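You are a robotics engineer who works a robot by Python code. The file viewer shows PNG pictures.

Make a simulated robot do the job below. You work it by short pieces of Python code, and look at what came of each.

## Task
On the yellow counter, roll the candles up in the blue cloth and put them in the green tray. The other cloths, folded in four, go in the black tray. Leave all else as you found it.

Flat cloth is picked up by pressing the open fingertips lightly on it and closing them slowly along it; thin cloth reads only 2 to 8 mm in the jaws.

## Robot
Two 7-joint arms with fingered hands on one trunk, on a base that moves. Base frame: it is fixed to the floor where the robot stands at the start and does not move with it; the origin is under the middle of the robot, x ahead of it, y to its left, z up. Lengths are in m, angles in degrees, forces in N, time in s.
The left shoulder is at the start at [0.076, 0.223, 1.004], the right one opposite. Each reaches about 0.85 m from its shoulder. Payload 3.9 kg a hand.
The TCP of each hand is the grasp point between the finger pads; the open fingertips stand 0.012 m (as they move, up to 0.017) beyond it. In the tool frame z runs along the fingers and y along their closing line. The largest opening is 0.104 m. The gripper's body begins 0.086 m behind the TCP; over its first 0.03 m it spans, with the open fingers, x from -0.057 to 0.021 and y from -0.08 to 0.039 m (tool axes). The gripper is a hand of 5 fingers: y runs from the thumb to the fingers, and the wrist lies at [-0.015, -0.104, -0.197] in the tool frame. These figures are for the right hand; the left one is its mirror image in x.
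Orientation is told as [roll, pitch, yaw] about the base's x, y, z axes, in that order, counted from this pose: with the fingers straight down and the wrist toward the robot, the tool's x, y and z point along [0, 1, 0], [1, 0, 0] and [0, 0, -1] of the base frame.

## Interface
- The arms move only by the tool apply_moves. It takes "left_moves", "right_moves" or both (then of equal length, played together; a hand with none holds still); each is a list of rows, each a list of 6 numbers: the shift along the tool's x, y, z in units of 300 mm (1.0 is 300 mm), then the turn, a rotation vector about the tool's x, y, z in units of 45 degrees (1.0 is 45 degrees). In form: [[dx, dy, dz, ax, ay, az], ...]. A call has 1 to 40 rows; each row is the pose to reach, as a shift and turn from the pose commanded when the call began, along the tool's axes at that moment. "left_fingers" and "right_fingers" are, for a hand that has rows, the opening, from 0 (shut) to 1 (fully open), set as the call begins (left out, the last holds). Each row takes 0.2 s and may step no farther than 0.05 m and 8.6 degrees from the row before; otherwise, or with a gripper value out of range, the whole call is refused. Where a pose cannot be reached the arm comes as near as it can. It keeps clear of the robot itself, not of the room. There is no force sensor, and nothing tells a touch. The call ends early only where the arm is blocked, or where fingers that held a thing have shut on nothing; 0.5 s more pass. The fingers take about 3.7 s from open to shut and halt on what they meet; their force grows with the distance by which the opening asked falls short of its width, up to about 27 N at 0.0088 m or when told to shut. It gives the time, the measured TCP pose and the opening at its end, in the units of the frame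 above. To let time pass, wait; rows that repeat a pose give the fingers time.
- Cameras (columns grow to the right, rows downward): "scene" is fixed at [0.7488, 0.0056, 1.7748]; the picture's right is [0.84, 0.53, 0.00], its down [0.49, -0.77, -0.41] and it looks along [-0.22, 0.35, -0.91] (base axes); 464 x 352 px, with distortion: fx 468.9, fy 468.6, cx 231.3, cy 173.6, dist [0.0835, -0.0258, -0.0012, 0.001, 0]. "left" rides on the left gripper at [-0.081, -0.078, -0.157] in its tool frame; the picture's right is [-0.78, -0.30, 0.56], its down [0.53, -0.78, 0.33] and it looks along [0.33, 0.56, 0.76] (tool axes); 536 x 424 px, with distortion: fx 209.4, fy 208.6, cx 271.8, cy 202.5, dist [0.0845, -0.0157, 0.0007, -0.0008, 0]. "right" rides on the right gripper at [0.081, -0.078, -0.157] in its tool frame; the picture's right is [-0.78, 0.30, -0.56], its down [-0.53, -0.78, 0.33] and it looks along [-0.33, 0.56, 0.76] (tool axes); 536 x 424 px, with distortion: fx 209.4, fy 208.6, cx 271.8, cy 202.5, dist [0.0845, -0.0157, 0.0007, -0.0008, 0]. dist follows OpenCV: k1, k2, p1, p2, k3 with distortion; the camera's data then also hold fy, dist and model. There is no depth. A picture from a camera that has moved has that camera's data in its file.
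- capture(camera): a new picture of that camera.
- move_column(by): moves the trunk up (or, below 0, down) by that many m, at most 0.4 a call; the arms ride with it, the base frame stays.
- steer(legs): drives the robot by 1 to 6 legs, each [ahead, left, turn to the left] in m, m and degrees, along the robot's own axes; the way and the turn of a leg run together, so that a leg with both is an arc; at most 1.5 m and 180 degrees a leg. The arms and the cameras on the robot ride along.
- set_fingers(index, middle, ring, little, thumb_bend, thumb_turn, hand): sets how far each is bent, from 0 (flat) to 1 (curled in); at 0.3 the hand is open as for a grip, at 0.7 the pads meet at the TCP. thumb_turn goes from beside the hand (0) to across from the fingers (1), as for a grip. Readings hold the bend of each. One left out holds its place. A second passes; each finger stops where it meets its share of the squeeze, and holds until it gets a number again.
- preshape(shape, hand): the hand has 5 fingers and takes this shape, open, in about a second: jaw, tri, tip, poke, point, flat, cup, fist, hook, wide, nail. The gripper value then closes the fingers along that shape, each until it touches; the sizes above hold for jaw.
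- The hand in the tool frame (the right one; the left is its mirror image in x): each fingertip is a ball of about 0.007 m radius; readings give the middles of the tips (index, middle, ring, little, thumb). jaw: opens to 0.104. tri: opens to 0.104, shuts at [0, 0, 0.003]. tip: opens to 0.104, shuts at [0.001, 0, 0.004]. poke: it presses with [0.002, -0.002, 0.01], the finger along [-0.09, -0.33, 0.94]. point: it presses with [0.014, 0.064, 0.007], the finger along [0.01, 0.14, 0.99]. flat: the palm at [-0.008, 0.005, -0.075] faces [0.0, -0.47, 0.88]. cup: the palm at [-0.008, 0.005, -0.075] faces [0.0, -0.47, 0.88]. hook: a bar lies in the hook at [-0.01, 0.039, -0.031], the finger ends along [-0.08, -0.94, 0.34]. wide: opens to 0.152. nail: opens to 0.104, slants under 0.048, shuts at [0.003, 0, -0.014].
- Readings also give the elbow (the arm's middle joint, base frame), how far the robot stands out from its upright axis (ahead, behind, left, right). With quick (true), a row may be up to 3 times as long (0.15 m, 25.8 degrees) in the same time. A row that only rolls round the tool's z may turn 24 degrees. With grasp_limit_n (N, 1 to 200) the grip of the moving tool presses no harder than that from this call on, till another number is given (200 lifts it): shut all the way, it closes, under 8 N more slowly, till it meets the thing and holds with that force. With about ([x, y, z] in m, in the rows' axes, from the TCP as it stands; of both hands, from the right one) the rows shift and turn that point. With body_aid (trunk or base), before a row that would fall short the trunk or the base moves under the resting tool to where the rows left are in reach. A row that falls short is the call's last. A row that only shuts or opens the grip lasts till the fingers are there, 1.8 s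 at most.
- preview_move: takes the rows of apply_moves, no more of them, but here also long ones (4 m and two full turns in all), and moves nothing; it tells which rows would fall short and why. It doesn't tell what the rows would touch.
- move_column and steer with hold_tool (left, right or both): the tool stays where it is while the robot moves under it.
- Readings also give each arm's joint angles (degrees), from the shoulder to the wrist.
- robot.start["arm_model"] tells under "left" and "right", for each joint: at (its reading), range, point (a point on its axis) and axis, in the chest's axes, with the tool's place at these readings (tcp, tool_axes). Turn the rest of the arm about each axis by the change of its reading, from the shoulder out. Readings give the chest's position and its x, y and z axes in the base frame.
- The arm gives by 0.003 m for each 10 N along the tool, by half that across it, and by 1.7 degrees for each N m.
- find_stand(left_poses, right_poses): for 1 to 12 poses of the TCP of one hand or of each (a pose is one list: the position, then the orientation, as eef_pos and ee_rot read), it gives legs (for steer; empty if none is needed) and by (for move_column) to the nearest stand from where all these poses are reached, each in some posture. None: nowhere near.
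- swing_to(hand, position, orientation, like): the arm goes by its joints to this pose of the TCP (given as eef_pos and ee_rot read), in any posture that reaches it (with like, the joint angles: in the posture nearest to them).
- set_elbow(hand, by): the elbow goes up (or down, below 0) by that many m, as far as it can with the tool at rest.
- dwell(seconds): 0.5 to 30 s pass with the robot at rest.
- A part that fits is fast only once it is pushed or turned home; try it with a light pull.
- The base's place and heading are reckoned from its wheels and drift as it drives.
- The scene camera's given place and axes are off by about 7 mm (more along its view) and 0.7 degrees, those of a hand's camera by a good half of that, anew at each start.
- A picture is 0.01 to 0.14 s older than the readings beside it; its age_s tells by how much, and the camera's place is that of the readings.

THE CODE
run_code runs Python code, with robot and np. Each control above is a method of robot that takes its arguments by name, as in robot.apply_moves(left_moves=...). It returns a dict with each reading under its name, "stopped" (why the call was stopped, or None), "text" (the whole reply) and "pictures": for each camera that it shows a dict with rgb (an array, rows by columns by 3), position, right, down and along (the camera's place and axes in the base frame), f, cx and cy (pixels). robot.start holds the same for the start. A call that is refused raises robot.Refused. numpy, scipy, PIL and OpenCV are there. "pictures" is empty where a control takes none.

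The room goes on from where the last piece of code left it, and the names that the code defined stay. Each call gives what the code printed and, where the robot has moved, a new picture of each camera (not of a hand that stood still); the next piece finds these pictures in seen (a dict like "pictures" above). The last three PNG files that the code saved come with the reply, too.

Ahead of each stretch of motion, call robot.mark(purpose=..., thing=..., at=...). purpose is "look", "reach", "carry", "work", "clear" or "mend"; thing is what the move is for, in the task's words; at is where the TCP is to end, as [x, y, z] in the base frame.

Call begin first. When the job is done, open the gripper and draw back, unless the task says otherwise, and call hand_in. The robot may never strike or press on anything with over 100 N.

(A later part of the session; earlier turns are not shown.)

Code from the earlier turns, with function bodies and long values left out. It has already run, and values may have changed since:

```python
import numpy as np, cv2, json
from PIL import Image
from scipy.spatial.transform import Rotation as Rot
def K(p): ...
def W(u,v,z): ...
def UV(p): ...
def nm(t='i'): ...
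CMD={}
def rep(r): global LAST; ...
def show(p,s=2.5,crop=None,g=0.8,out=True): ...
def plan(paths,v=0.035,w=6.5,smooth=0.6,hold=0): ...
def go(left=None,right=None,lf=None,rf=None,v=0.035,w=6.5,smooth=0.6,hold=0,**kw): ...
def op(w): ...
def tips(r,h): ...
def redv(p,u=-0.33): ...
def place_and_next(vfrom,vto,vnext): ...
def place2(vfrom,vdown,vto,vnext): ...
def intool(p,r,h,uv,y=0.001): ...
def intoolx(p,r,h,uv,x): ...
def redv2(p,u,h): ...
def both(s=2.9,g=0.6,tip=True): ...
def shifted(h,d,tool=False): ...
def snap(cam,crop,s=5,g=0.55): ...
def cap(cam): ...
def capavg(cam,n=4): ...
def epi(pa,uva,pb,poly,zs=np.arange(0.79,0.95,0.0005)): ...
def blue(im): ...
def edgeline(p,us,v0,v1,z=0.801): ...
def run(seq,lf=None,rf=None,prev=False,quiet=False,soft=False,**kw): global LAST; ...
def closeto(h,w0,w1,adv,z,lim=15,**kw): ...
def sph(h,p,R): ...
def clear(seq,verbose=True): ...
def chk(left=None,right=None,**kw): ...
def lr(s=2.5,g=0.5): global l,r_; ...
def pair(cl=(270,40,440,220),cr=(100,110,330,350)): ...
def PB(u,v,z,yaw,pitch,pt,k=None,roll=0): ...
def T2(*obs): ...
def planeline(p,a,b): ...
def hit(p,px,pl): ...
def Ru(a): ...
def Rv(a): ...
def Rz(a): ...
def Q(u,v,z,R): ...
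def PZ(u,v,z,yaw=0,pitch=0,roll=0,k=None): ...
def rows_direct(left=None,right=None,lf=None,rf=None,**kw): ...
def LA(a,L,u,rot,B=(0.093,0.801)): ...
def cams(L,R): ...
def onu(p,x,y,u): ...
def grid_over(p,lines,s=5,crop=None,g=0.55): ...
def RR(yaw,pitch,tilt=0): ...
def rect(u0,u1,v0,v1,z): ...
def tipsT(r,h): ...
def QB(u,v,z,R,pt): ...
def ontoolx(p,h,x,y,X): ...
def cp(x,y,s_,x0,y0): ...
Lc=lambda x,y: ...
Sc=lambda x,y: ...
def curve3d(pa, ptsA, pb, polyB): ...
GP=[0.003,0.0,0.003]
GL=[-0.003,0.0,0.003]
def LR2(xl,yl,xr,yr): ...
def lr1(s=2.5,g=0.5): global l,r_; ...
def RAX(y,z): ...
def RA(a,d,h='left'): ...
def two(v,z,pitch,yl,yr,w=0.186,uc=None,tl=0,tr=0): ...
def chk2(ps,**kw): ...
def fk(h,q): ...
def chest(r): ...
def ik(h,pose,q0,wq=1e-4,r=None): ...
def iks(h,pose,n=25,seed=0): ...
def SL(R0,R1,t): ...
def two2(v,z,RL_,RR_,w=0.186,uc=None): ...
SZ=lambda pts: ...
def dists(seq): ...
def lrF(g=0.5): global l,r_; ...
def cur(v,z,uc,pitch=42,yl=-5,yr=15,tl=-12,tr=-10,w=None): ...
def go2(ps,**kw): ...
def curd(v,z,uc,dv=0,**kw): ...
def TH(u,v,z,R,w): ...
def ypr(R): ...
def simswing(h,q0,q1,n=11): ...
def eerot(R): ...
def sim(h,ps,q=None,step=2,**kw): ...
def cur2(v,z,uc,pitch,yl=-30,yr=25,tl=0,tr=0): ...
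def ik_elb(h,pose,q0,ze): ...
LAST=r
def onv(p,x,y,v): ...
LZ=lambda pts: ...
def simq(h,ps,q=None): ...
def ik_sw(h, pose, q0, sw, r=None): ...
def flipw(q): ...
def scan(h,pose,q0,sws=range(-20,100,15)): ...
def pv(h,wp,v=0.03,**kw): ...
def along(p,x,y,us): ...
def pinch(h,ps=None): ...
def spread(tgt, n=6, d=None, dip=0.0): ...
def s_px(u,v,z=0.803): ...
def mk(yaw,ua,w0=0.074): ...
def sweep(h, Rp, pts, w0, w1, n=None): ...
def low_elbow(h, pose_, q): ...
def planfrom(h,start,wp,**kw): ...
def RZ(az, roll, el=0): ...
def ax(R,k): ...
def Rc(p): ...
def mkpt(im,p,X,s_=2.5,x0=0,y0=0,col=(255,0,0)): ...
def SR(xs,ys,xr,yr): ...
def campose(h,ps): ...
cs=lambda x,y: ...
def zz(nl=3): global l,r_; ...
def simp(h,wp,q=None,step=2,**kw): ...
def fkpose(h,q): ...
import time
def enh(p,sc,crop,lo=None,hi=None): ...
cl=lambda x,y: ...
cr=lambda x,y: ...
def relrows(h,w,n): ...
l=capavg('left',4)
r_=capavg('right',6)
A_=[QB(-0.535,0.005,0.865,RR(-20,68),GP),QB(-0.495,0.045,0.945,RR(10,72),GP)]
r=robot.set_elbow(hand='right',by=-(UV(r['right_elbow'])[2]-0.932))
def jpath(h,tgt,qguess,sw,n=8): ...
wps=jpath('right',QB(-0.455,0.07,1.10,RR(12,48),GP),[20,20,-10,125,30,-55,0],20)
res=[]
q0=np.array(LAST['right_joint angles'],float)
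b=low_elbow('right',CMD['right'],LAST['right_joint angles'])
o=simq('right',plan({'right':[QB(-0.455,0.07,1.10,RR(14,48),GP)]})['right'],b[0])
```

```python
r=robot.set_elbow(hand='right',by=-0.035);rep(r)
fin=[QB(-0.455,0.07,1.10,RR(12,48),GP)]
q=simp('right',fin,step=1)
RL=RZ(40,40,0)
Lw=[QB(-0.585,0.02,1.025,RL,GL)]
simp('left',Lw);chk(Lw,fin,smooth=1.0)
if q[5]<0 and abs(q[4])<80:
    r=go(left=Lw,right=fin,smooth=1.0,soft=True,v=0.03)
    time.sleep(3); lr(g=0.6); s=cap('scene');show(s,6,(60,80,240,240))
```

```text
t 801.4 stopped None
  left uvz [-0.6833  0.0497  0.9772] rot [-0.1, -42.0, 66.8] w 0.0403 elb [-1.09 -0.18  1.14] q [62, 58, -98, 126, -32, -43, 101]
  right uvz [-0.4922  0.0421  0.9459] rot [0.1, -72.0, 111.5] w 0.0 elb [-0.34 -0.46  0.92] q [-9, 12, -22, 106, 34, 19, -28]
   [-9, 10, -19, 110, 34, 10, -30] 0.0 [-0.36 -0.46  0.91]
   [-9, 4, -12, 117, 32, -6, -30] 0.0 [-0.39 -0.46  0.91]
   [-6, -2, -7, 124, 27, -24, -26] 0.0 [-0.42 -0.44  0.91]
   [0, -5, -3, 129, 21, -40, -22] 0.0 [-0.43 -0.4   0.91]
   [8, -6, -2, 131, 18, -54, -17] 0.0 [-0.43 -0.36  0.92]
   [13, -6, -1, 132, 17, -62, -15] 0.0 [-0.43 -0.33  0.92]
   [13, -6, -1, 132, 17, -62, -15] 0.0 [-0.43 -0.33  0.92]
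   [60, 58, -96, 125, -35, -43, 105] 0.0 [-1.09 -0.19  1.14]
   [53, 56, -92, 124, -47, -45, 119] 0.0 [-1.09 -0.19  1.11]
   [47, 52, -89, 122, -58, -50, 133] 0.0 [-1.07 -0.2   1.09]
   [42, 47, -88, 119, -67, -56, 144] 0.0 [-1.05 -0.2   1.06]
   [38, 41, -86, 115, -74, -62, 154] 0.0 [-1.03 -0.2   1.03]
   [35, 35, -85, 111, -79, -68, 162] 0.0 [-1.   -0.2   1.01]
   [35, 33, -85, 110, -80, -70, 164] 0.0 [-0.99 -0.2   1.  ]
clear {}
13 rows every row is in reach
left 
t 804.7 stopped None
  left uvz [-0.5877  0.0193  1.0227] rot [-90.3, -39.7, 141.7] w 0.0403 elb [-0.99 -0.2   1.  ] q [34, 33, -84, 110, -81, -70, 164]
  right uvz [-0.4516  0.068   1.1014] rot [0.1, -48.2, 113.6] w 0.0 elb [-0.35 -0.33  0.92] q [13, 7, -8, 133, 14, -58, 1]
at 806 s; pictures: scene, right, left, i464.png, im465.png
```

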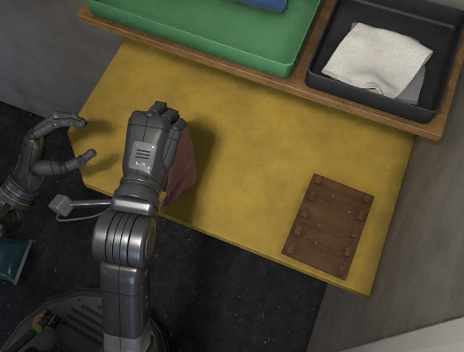

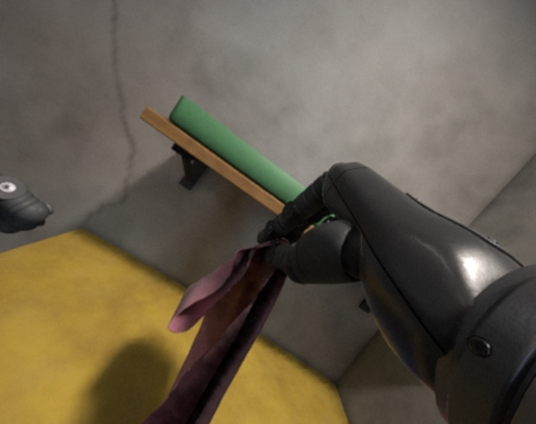

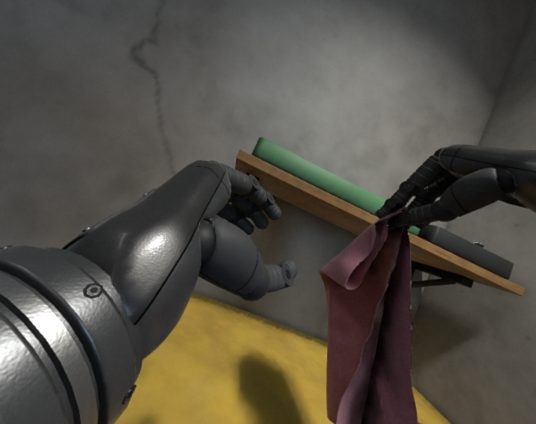

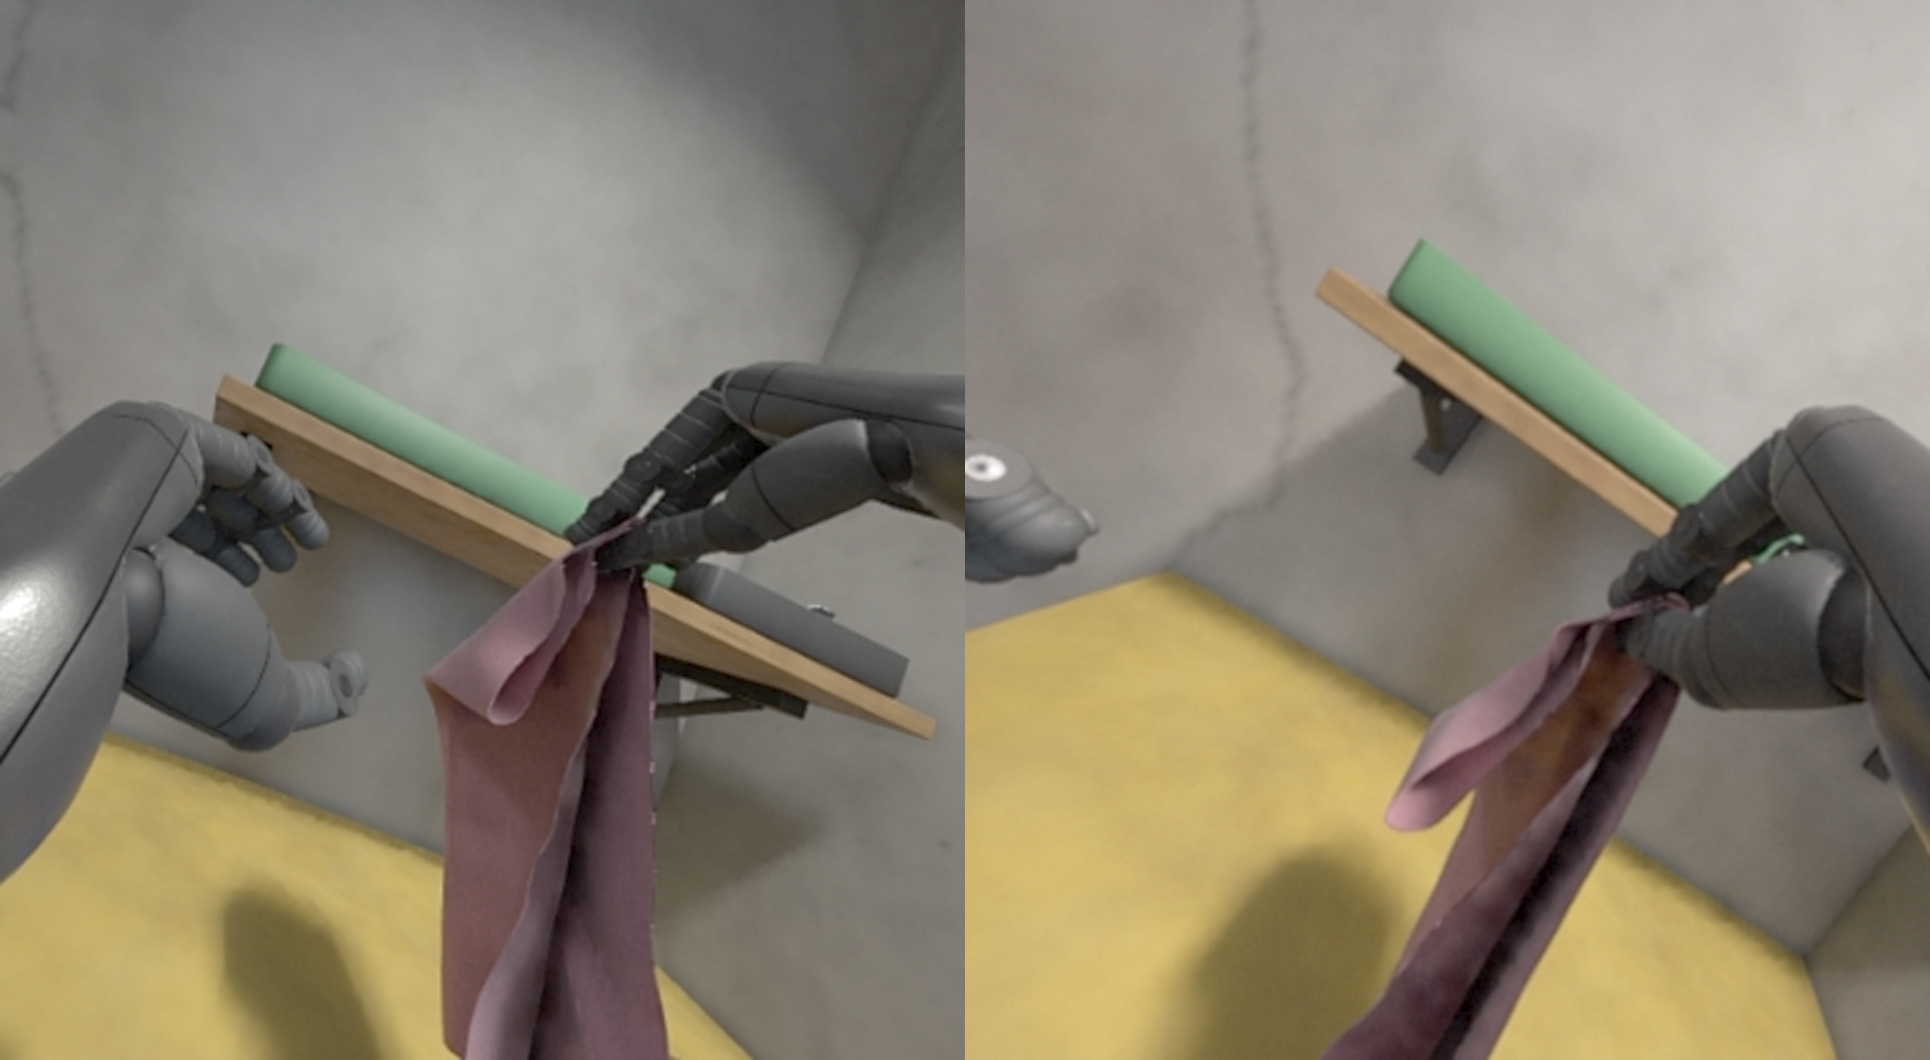

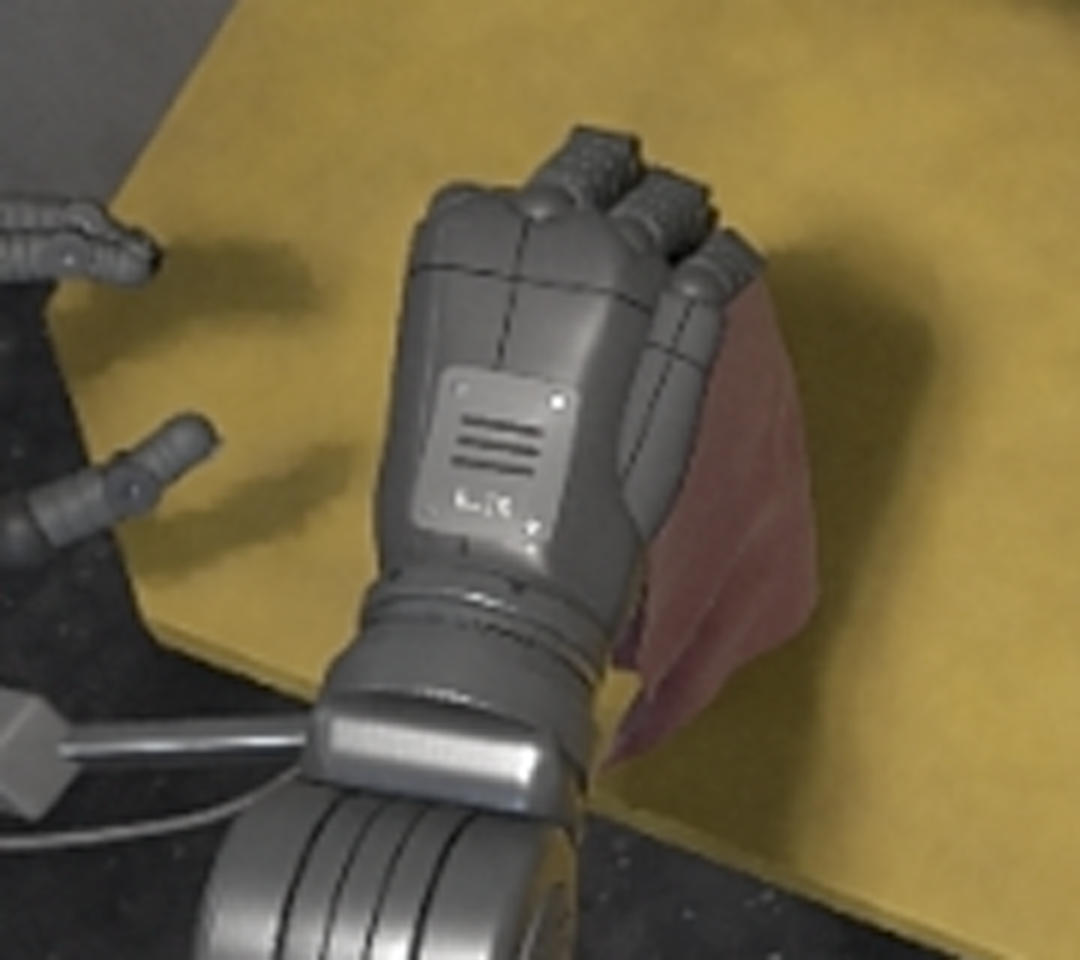

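```python
import inspect
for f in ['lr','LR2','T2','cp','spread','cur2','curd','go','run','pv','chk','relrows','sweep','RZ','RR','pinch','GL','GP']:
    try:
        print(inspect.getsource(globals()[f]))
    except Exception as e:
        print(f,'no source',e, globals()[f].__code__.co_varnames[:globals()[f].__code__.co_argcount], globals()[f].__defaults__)
lr()
```

```text
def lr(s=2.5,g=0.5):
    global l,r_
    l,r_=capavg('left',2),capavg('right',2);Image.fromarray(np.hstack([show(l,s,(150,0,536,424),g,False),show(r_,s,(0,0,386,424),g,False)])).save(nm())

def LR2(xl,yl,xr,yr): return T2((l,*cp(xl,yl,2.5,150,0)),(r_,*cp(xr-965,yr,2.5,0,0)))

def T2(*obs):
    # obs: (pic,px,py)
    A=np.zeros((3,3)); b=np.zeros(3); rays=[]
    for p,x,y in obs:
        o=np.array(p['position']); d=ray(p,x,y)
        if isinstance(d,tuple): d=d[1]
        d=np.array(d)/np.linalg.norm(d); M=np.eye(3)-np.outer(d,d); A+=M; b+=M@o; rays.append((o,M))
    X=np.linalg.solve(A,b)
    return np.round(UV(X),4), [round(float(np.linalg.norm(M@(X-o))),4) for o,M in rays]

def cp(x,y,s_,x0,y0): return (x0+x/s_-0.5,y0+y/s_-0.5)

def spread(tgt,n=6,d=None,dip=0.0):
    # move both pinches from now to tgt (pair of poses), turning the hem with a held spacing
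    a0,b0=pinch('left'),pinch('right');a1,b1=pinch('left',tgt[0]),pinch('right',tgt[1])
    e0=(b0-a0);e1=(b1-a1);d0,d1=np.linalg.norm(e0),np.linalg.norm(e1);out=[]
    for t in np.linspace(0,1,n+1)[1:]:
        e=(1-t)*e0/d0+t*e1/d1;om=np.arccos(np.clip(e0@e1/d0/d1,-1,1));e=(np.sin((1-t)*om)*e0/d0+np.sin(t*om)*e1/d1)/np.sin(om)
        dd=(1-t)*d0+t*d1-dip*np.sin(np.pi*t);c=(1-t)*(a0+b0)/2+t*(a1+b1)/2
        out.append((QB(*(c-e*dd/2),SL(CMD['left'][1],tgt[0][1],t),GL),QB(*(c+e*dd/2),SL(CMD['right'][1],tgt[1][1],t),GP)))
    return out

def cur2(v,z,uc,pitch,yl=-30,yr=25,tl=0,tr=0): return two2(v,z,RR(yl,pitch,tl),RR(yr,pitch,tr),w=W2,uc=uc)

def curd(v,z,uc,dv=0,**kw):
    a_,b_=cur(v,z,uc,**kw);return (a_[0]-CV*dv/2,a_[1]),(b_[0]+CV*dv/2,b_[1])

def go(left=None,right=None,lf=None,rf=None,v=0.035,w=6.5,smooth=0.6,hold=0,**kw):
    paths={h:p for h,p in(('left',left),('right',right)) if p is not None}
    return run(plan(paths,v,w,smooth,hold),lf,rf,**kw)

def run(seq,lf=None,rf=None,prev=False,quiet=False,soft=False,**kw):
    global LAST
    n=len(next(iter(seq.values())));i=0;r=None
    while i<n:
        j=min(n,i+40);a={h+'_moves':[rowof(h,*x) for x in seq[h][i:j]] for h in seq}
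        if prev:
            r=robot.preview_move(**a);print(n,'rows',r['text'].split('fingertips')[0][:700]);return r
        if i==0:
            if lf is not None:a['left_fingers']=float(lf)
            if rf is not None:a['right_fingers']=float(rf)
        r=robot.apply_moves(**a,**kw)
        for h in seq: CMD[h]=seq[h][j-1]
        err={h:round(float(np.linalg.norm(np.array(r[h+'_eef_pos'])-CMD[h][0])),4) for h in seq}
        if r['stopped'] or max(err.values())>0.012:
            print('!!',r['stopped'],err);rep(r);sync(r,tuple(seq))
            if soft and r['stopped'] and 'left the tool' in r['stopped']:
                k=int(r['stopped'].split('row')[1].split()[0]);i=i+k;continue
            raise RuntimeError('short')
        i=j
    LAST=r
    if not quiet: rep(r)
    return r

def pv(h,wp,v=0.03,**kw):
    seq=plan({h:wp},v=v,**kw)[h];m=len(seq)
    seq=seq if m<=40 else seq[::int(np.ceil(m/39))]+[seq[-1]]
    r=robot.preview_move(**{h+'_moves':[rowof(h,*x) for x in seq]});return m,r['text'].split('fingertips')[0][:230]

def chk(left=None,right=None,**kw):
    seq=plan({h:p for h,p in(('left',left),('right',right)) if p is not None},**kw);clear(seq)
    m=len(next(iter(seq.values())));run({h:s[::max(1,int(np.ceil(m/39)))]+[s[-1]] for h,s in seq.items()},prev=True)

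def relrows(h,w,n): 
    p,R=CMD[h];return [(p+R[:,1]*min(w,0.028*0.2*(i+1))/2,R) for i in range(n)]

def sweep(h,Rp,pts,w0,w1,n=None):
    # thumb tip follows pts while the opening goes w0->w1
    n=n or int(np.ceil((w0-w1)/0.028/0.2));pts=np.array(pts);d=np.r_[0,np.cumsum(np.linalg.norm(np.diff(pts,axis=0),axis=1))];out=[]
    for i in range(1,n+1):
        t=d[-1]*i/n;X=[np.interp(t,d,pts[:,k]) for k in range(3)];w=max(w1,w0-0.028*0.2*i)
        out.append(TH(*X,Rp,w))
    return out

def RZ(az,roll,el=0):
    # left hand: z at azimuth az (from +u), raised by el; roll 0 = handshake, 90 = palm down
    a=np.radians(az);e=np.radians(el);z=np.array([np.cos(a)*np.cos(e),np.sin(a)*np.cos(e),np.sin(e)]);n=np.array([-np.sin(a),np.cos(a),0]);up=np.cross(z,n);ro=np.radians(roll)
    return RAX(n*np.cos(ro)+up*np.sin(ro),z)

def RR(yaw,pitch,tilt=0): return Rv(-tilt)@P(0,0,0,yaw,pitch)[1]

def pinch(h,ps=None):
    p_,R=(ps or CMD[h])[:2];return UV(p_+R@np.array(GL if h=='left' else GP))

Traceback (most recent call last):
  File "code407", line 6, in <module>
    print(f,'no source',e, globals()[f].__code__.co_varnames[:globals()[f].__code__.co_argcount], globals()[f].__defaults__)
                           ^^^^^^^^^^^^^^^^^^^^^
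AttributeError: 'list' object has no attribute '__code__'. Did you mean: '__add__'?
at 806 s; pictures: none, as the robot has not moved
```

```python
print(GL,GP)
lr()
print(pinch('left'),pinch('right'))
```

```text
[-0.003, 0.0, 0.003] [0.003, 0.0, 0.003]
[-0.585  0.02   1.025] [-0.455  0.07   1.1  ]
at 806 s; pictures: i466.png
```

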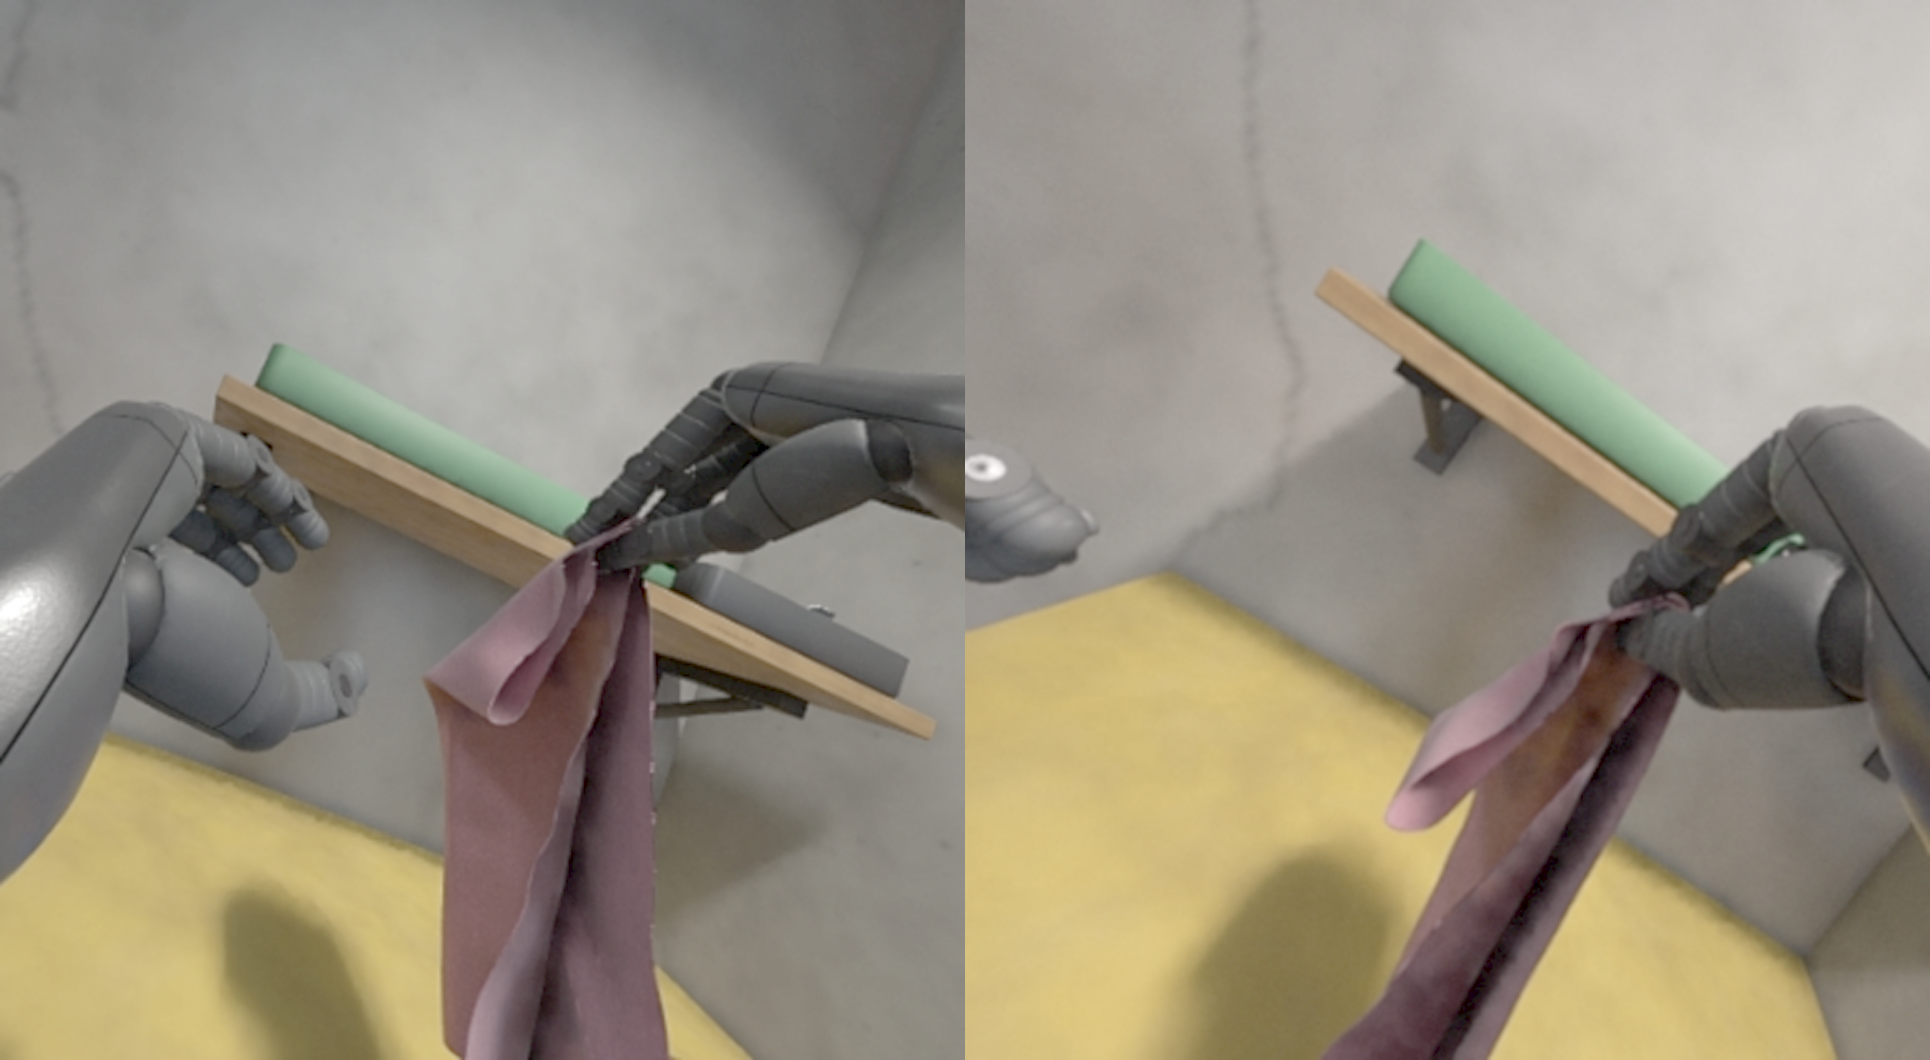

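```python
print('tip',LR2(505,723,1408,829))
print('loop top inner',LR2(520,670,1425,772))
L=lambda x,y: cp(x,y,2.5,150,0); Rr=lambda x,y: cp(x-965,y,2.5,0,0)
# near side hem of loop in right picture
polyR=[Rr(1590,625),Rr(1560,660),Rr(1520,700),Rr(1470,738),Rr(1425,772),Rr(1395,808),Rr(1388,822),Rr(1408,829),Rr(1440,820),Rr(1470,790),Rr(1510,750),Rr(1560,705),Rr(1600,640)]
o=curve3d(l,[L(565,562),L(560,600),L(540,645),L(505,680),L(490,712),L(505,724),L(525,710),L(550,660),L(590,605)],r_,polyR)
print('kink')
polyR=[Rr(1560,625),Rr(1530,660),Rr(1480,690),Rr(1440,715),Rr(1415,750),Rr(1390,810)]
o=curve3d(l,[L(425,680)],r_,polyR)
enh(l,7,(305,190,430,330));enh(r_,7,(150,220,300,360))
s=cap('scene');show(s,2.5)
```

```text
tip (array([-0.4795,  0.0447,  1.0063]), [0.0015, 0.0015])
loop top inner (array([-0.4863,  0.0381,  1.03  ]), [0.0015, 0.0015])
[375.5 224.3] (array([-0.4678,  0.0618,  1.0867]), 0.0013)
[373.5 239.5] (array([-0.4584,  0.0695,  1.0706]), 0.0)
[365.5 257.5] (array([-0.4564,  0.0742,  1.0461]), 0.0)
[351.5 271.5] (array([-0.4817,  0.0537,  1.0237]), 0.0)
[345.5 284.3] (array([-0.4847,  0.0517,  1.0082]), 0.0001)
[351.5 289.1] (array([-0.4837,  0.0409,  1.0073]), 0.0)
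[359.5 283.5] (array([-0.4855,  0.0301,  1.017 ]), 0.0)
[369.5 263.5] (array([-0.4855,  0.0267,  1.0397]), 0.0001)
[385.5 241.5] (array([-0.4769,  0.0272,  1.0675]), 0.0)
kink
[319.5 271.5] (array([-0.4854,  0.1138,  1.0029]), 0.0)
at 806 s; pictures: i467.png, i468.png, im469.png
```

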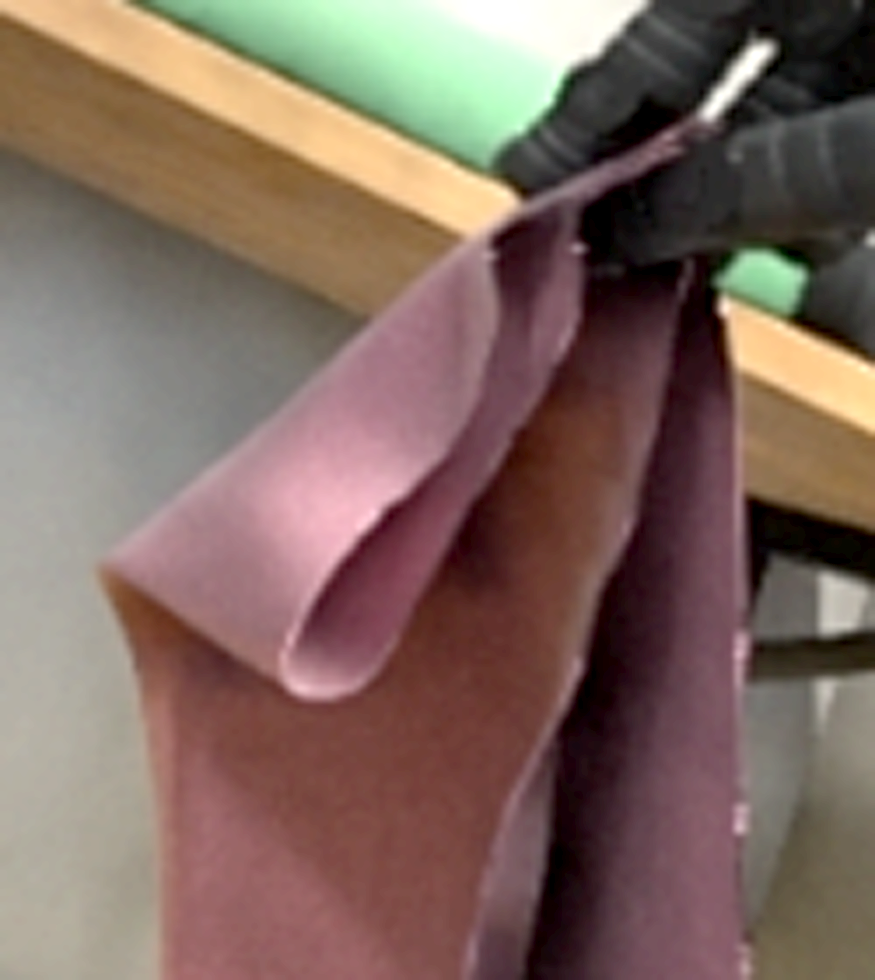

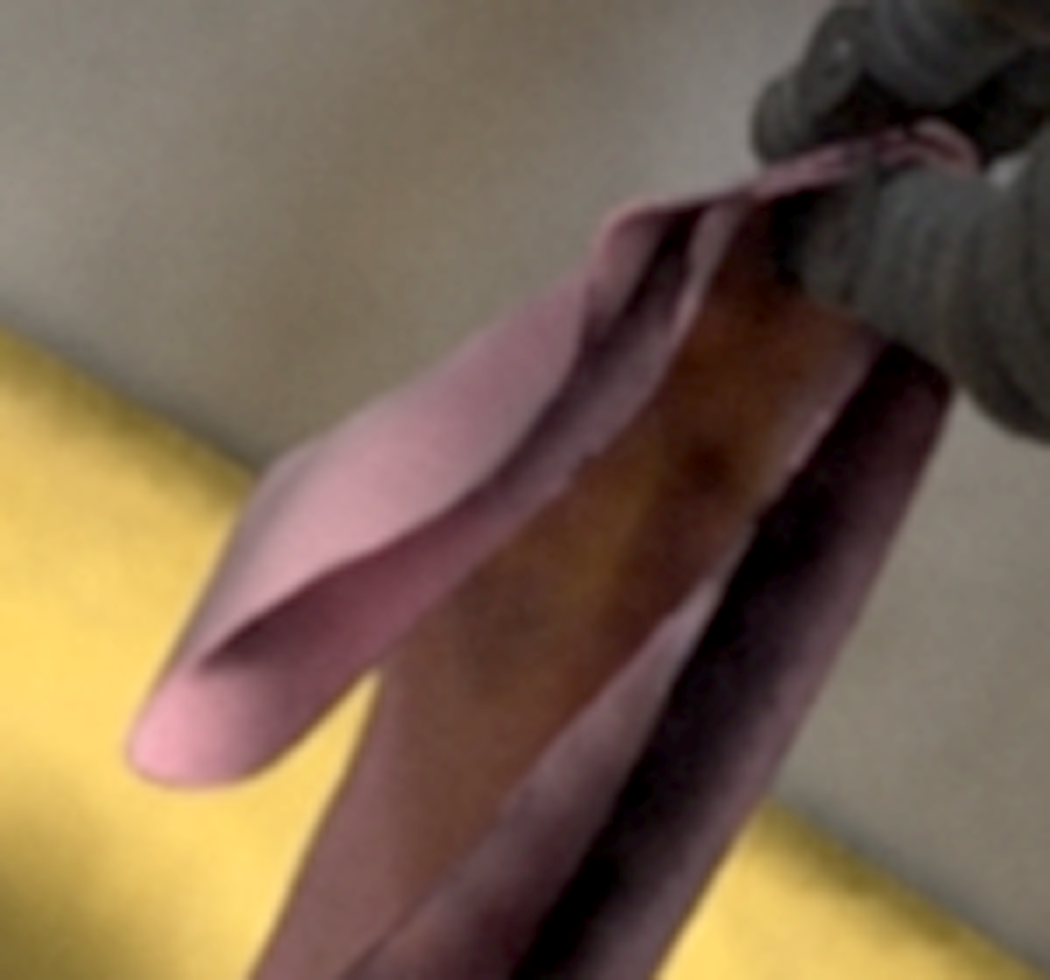

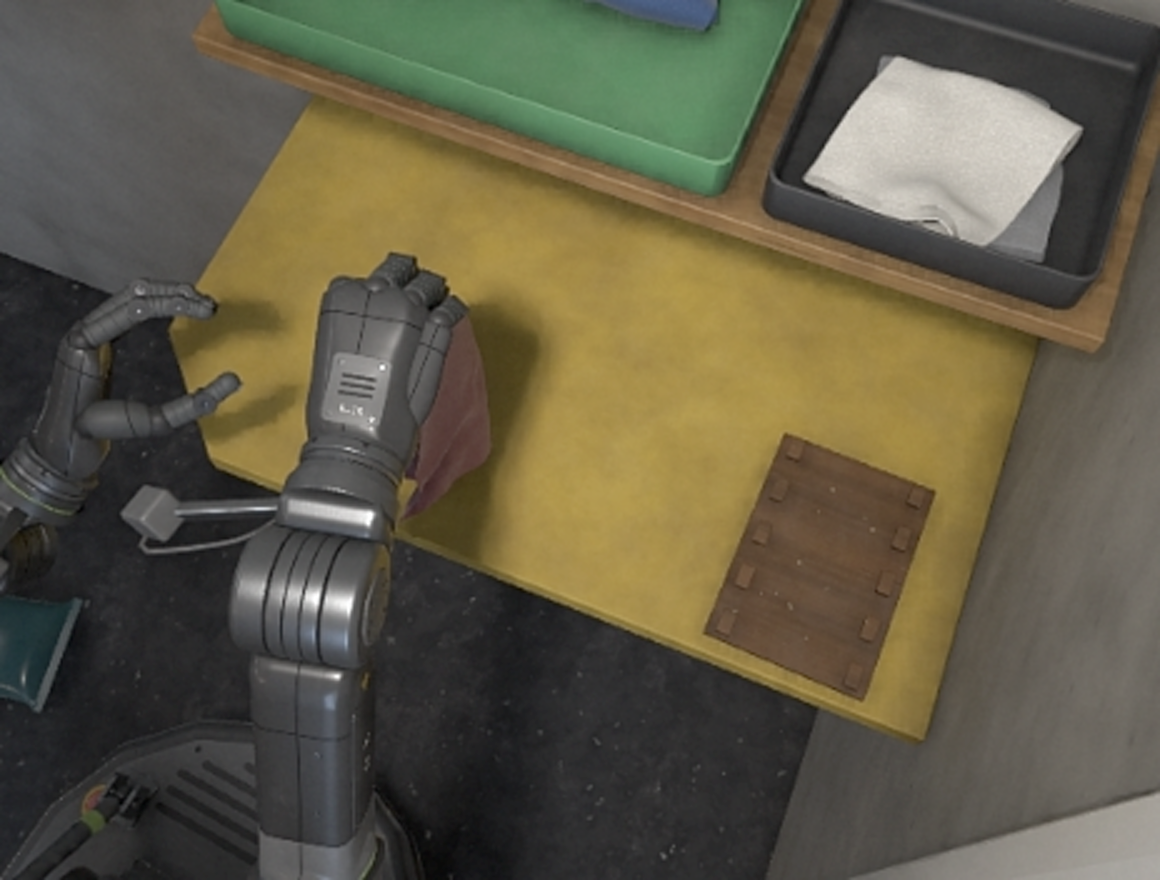

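```python
G=np.array([-0.481,0.06,1.021])
nf=np.array([-0.958,-0.02,0.286])
for az,ro,el in [(40,40,0),(48,40,0),(48,25,0),(55,25,0),(55,35,0),(55,45,0),(62,35,0),(55,25,-10),(62,25,-10),(55,25,10),(62,25,10),(48,15,0)]:
    R=RZ(az,ro,el); z=ax(R,2); y=ax(R,1)
    pre=QB(*(G-0.045*z),R,GL); fin=QB(*G,R,GL)
    print((az,ro,el),'off %.0f'%np.degrees(np.arccos(y@nf)),pv('left',[pre,fin])[1][:110])
    try: print('   ',simp('left',[pre,fin]))
    except Exception as e: print(e)
    clear(plan({'left':[pre,fin]}))
```

```text
(40, 40, 0) off 50 every row is in reach
left 
   [34, 30, -84, 108, -80, -70, 163] 0.0 [-0.97 -0.2   0.99]
   [36, 20, -84, 100, -79, -69, 162] 0.0 [-0.92 -0.19  0.98]
   [38, 14, -83, 92, -78, -67, 163] 0.0 [-0.89 -0.17  0.98]
   [38, 14, -83, 92, -78, -67, 163] 0.0 [-0.89 -0.17  0.98]
    [ 38.2756  14.2721 -83.0399  91.8805 -77.8511 -67.084  162.9026]
clear {}
(48, 40, 0) off 44 every row is in reach
left 
   [34, 29, -84, 108, -80, -71, 161] 0.0 [-0.97 -0.2   0.99]
   [33, 16, -83, 99, -79, -75, 155] 0.0 [-0.9  -0.2   0.97]
   [36, 10, -81, 90, -78, -74, 157] 0.0 [-0.86 -0.18  0.97]
   [36, 10, -81, 90, -78, -74, 157] 0.0 [-0.86 -0.18  0.97]
    [ 35.7963   9.7886 -81.4644  89.7851 -78.2014 -73.5954 156.8323]
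clear {}
(48, 25, 0) off 41 every row is in reach
left 
   [33, 29, -84, 109, -79, -71, 162] 0.0 [-0.97 -0.2   0.99]
   [31, 15, -80, 102, -73, -77, 159] 0.0 [-0.89 -0.21  0.96]
   [33, 8, -78, 93, -71, -75, 161] 0.0 [-0.85 -0.19  0.96]
   [33, 8, -78, 93, -71, -75, 161] 0.0 [-0.85 -0.19  0.96]
    [ 33.466    7.5218 -78.2191  92.6001 -70.6016 -75.2495 161.0064]
clear {}
(55, 25, 0) off 35 every row is in reach
left 
   [33, 29, -84, 109, -79, -72, 162] 0.0 [-0.97 -0.2   0.99]
   [30, 16, -81, 103, -76, -80, 157] 0.0 [-0.9  -0.21  0.96]
   [30, 5, -78, 92, -74, -82, 157] 0.0 [-0.83 -0.21  0.95]
   [32, 3, -77, 89, -73, -81, 158] 0.0 [-0.82 -0.2   0.96]
    [ 31.7799   2.7802 -76.8684  88.9439 -73.0392 -81.0381 158.2331]
clear {}
(55, 35, 0) off 37 every row is in reach
left 
   [33, 28, -84, 108, -80, -72, 160] 0.0 [-0.97 -0.2   0.99]
   [31, 11, -81, 97, -79, -81, 153] 0.0 [-0.87 -0.21  0.96]
   [33, 5, -79, 87, -77, -80, 155] 0.0 [-0.83 -0.2   0.96]
   [33, 5, -79, 87, -77, -80, 155] 0.0 [-0.83 -0.2   0.96]
    [ 33.2323   4.5471 -79.0638  87.4729 -77.3362 -79.8648 154.5416]
clear {}
(55, 45, 0) off 41 every row is in reach
left 
   [33, 29, -84, 108, -81, -72, 160] 0.0 [-0.97 -0.2   0.99]
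   [32, 13, -83, 96, -83, -79, 149] 0.0 [-0.88 -0.2   0.96]
   [35, 6, -81, 86, -81, -78, 151] 0.0 [-0.84 -0.19  0.97]
   [35, 6, -81, 86, -81, -78, 151] 0.0 [-0.84 -0.19  0.97]
    [ 34.7846   6.4414 -81.1262  86.3425 -81.4053 -78.3716 150.6523]
clear {}
(62, 35, 0) off 32 every row is in reach
left 
   [33, 29, -84, 109, -80, -73, 160] 0.0 [-0.97 -0.2   0.99]
   [29, 13, -81, 100, -80, -83, 151] 0.0 [-0.88 -0.21  0.96]
   [30, 2, -79, 87, -80, -87, 150] 0.0 [-0.82 -0.21  0.95]
   [32, 0, -78, 83, -79, -85, 152] 0.0 [-0.81 -0.21  0.96]
    [ 31.8935  -0.1691 -77.6803  83.2762 -79.3775 -85.3389 151.7019]
clear {}
(55, 25, -10) off 39 every row is in reach
left 
   [33, 30, -84, 111, -78, -71, 161] 0.0 [-0.98 -0.2   0.99]
   [31, 20, -81, 110, -70, -78, 149] 0.0 [-0.92 -0.21  0.97]
   [30, 8, -77, 104, -65, -84, 143] 0.0 [-0.86 -0.21  0.96]
   [33, 4, -75, 96, -63, -82, 145] 0.0 [-0.83 -0.2   0.96]
   [33, 4, -75, 96, -63, -82, 145] 0.0 [-0.83 -0.2   0.96]
    [ 32.5993   3.5235 -75.3807  95.8342 -62.5408 -81.7919 144.9543]
clear {'hands': (0.009, 5, (5, 5))}
(62, 25, -10) off 33 every row is in reach
left 
   [33, 30, -83, 110, -78, -72, 160] 0.0 [-0.97 -0.21  0.99]
   [30, 17, -80, 108, -72, -81, 148] 0.0 [-0.91 -0.21  0.96]
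   [28, 4, -76, 101, -69, -89, 141] 0.0 [-0.83 -0.22  0.95]
   [31, -2, -74, 91, -66, -87, 144] 0.0 [-0.8  -0.21  0.96]
   [31, -2, -74, 91, -66, -87, 144] 0.0 [-0.8  -0.21  0.96]
    [ 31.0123  -1.6488 -73.9136  91.2071 -66.4518 -87.1679 143.636 ]
clear {'hands': (-0.001, 6, (5, 0))}
(55, 25, 10) off 31 every row is in reach
left 
   [33, 29, -84, 108, -81, -72, 164] 0.0 [-0.97 -0.2   0.99]
   [29, 14, -82, 96, -83, -81, 167] 0.0 [-0.89 -0.21  0.96]
   [30, 3, -79, 84, -83, -84, 171] 0.0 [-0.82 -0.21  0.95]
   [32, 1, -78, 80, -82, -83, 172] 0.0 [-0.81 -0.21  0.96]
    [ 32.0291   0.7375 -78.3045  80.0942 -82.2348 -83.2137 171.8548]
clear {}
(62, 25, 10) off 24 every row is in reach
left 
   [33, 29, -84, 108, -81, -72, 163] 0.0 [-0.97 -0.21  0.99]
   [29, 15, -82, 98, -84, -82, 163] 0.0 [-0.9  -0.22  0.96]
   [28, 2, -79, 84, -86, -90, 166] 0.0 [-0.82 -0.23  0.95]
   [31, -4, -77, 75, -84, -89, 169] 0.0 [-0.79 -0.21  0.96]
   [31, -4, -77, 75, -84, -89, 169] 0.0 [-0.79 -0.21  0.96]
    [ 31.0936  -3.9565 -76.8465  75.3183 -83.8935 -88.5581 169.3523]
clear {}
(48, 15, 0) off 42 every row is in reach
left 
   [33, 31, -84, 110, -79, -71, 163] 0.0 [-0.98 -0.2   0.99]
   [31, 21, -81, 108, -73, -75, 162] 0.0 [-0.93 -0.21  0.97]
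   [29, 12, -78, 103, -67, -78, 162] 0.0 [-0.88 -0.21  0.95]
   [32, 6, -76, 95, -65, -76, 164] 0.0 [-0.84 -0.2   0.96]
   [32, 6, -76, 95, -65, -76, 164] 0.0 [-0.84 -0.2   0.96]
    [ 32.0917   6.1161 -75.9005  94.7207 -65.2229 -76.1857 163.614 ]
clear {'hands': (0.021, 6, (5, 5))}
at 806 s; pictures: scene
```

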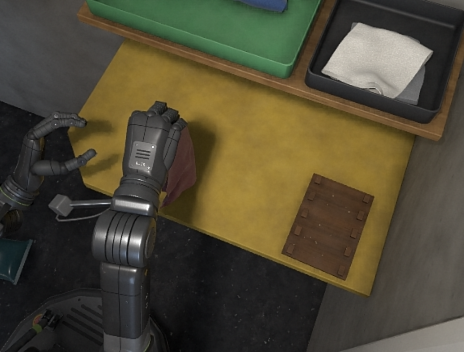

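```python
RL=RZ(58,32,3); z=ax(RL,2); y=ax(RL,1)
G=np.array([-0.481,0.060,1.021])
pre=QB(*(G-0.042*z),RL,GL)
print(np.round(z,2),np.round(y,2),np.round(ax(RL,0),2))
print(pv('left',[pre]))
robot.mark(purpose='reach',thing='pink cloth',at=list(map(float,QB(*G,RL,GL)[0])))
r=go(left=[pre],lf=op(0.044),v=0.025)
lr()
```

```text
[0.53 0.85 0.05] [-0.73  0.43  0.53] [-0.43  0.32 -0.85]
(5, 'every row is in reach\nleft ')
t 808.5 stopped None
  left uvz [-0.5058  0.0224  1.0169] rot [-93.5, -32.1, 161.3] w 0.0434 elb [-0.84 -0.22  0.95] q [29, 6, -80, 92, -82, -86, 155]
  right uvz [-0.4501  0.0676  1.1017] rot [0.2, -48.2, 113.5] w 0.0 elb [-0.35 -0.33  0.92] q [13, 7, -8, 133, 14, -58, 1]
at 809 s; pictures: scene, left, i470.png
```

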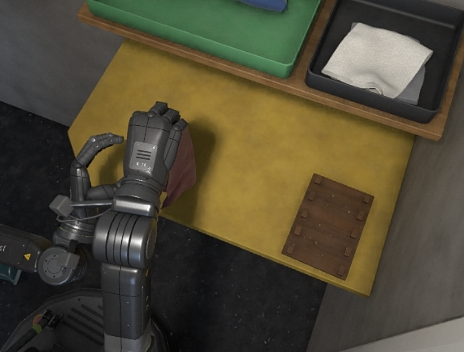

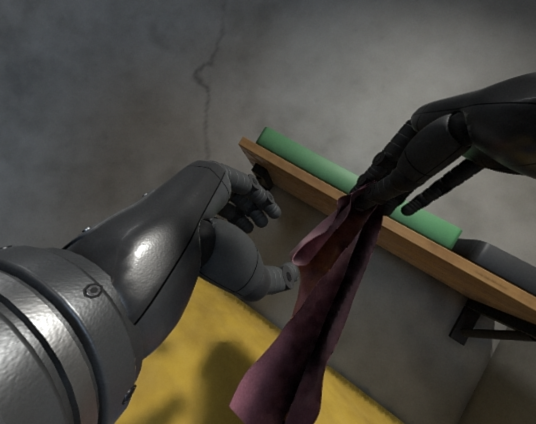

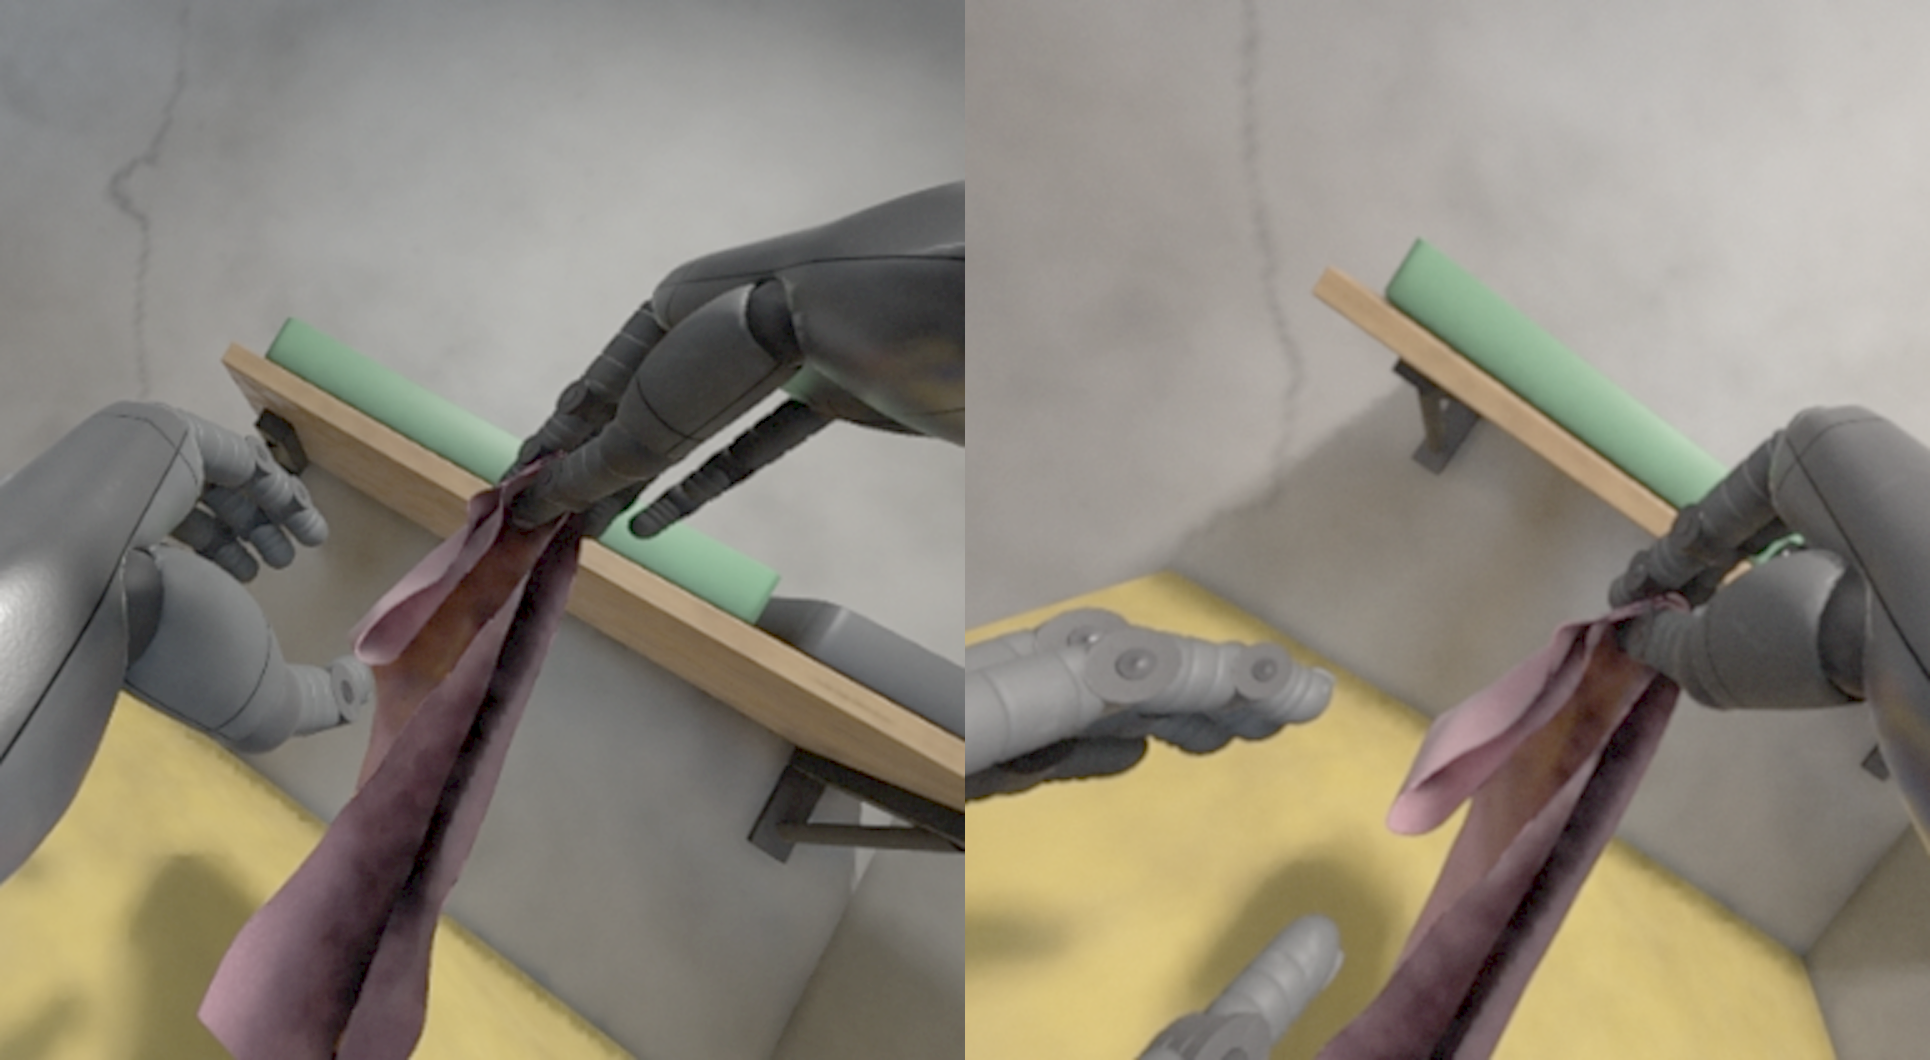

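```python
print('tip',LR2(372,665,1410,833))
print('thumb tip',LR2(355,670,1318,935), 'index', LR2(312,528,1312,695))
print(np.round([UV(t) for t in tips(LAST,'left')],3))
polyR=[Rr(1590,625),Rr(1560,660),Rr(1520,705),Rr(1470,742),Rr(1425,778),Rr(1395,812),Rr(1388,825),Rr(1408,833),Rr(1440,824),Rr(1470,794),Rr(1510,754),Rr(1560,708),Rr(1600,640)]
a=show(l,4,(250,170,420,320),0.5,False); b=show(r_,4,(100,230,270,380),0.5,False)
pts=[G,G+0.03*y,G-0.03*y,G-0.03*y-0.02*z,G+0.03*y-0.02*z]
mkpt(a,l,pts,4,250,170);mkpt(b,r_,pts,4,100,230)
mkpt(a,l,[(-0.482,0.043,1.007),(-0.4854,0.1138,1.003)],4,250,170,(0,255,0));mkpt(b,r_,[(-0.482,0.043,1.007),(-0.4854,0.1138,1.003)],4,100,230,(0,255,0))
Image.fromarray(np.hstack([a,b])).save(nm())
```

```text
tip (array([-0.4758,  0.0407,  1.0075]), [0.0005, 0.0005])
thumb tip (array([-0.4837,  0.0047,  1.0079]), [0.0007, 0.0007]) index (array([-0.5217,  0.0272,  1.0404]), [0.0001, 0.0001])
[[-0.523  0.036  1.037]
 [-0.53   0.041  1.024]
 [-0.539  0.044  1.01 ]
 [-0.553  0.039  0.996]
 [-0.482  0.013  1.001]]
at 809 s; pictures: i471.png
```

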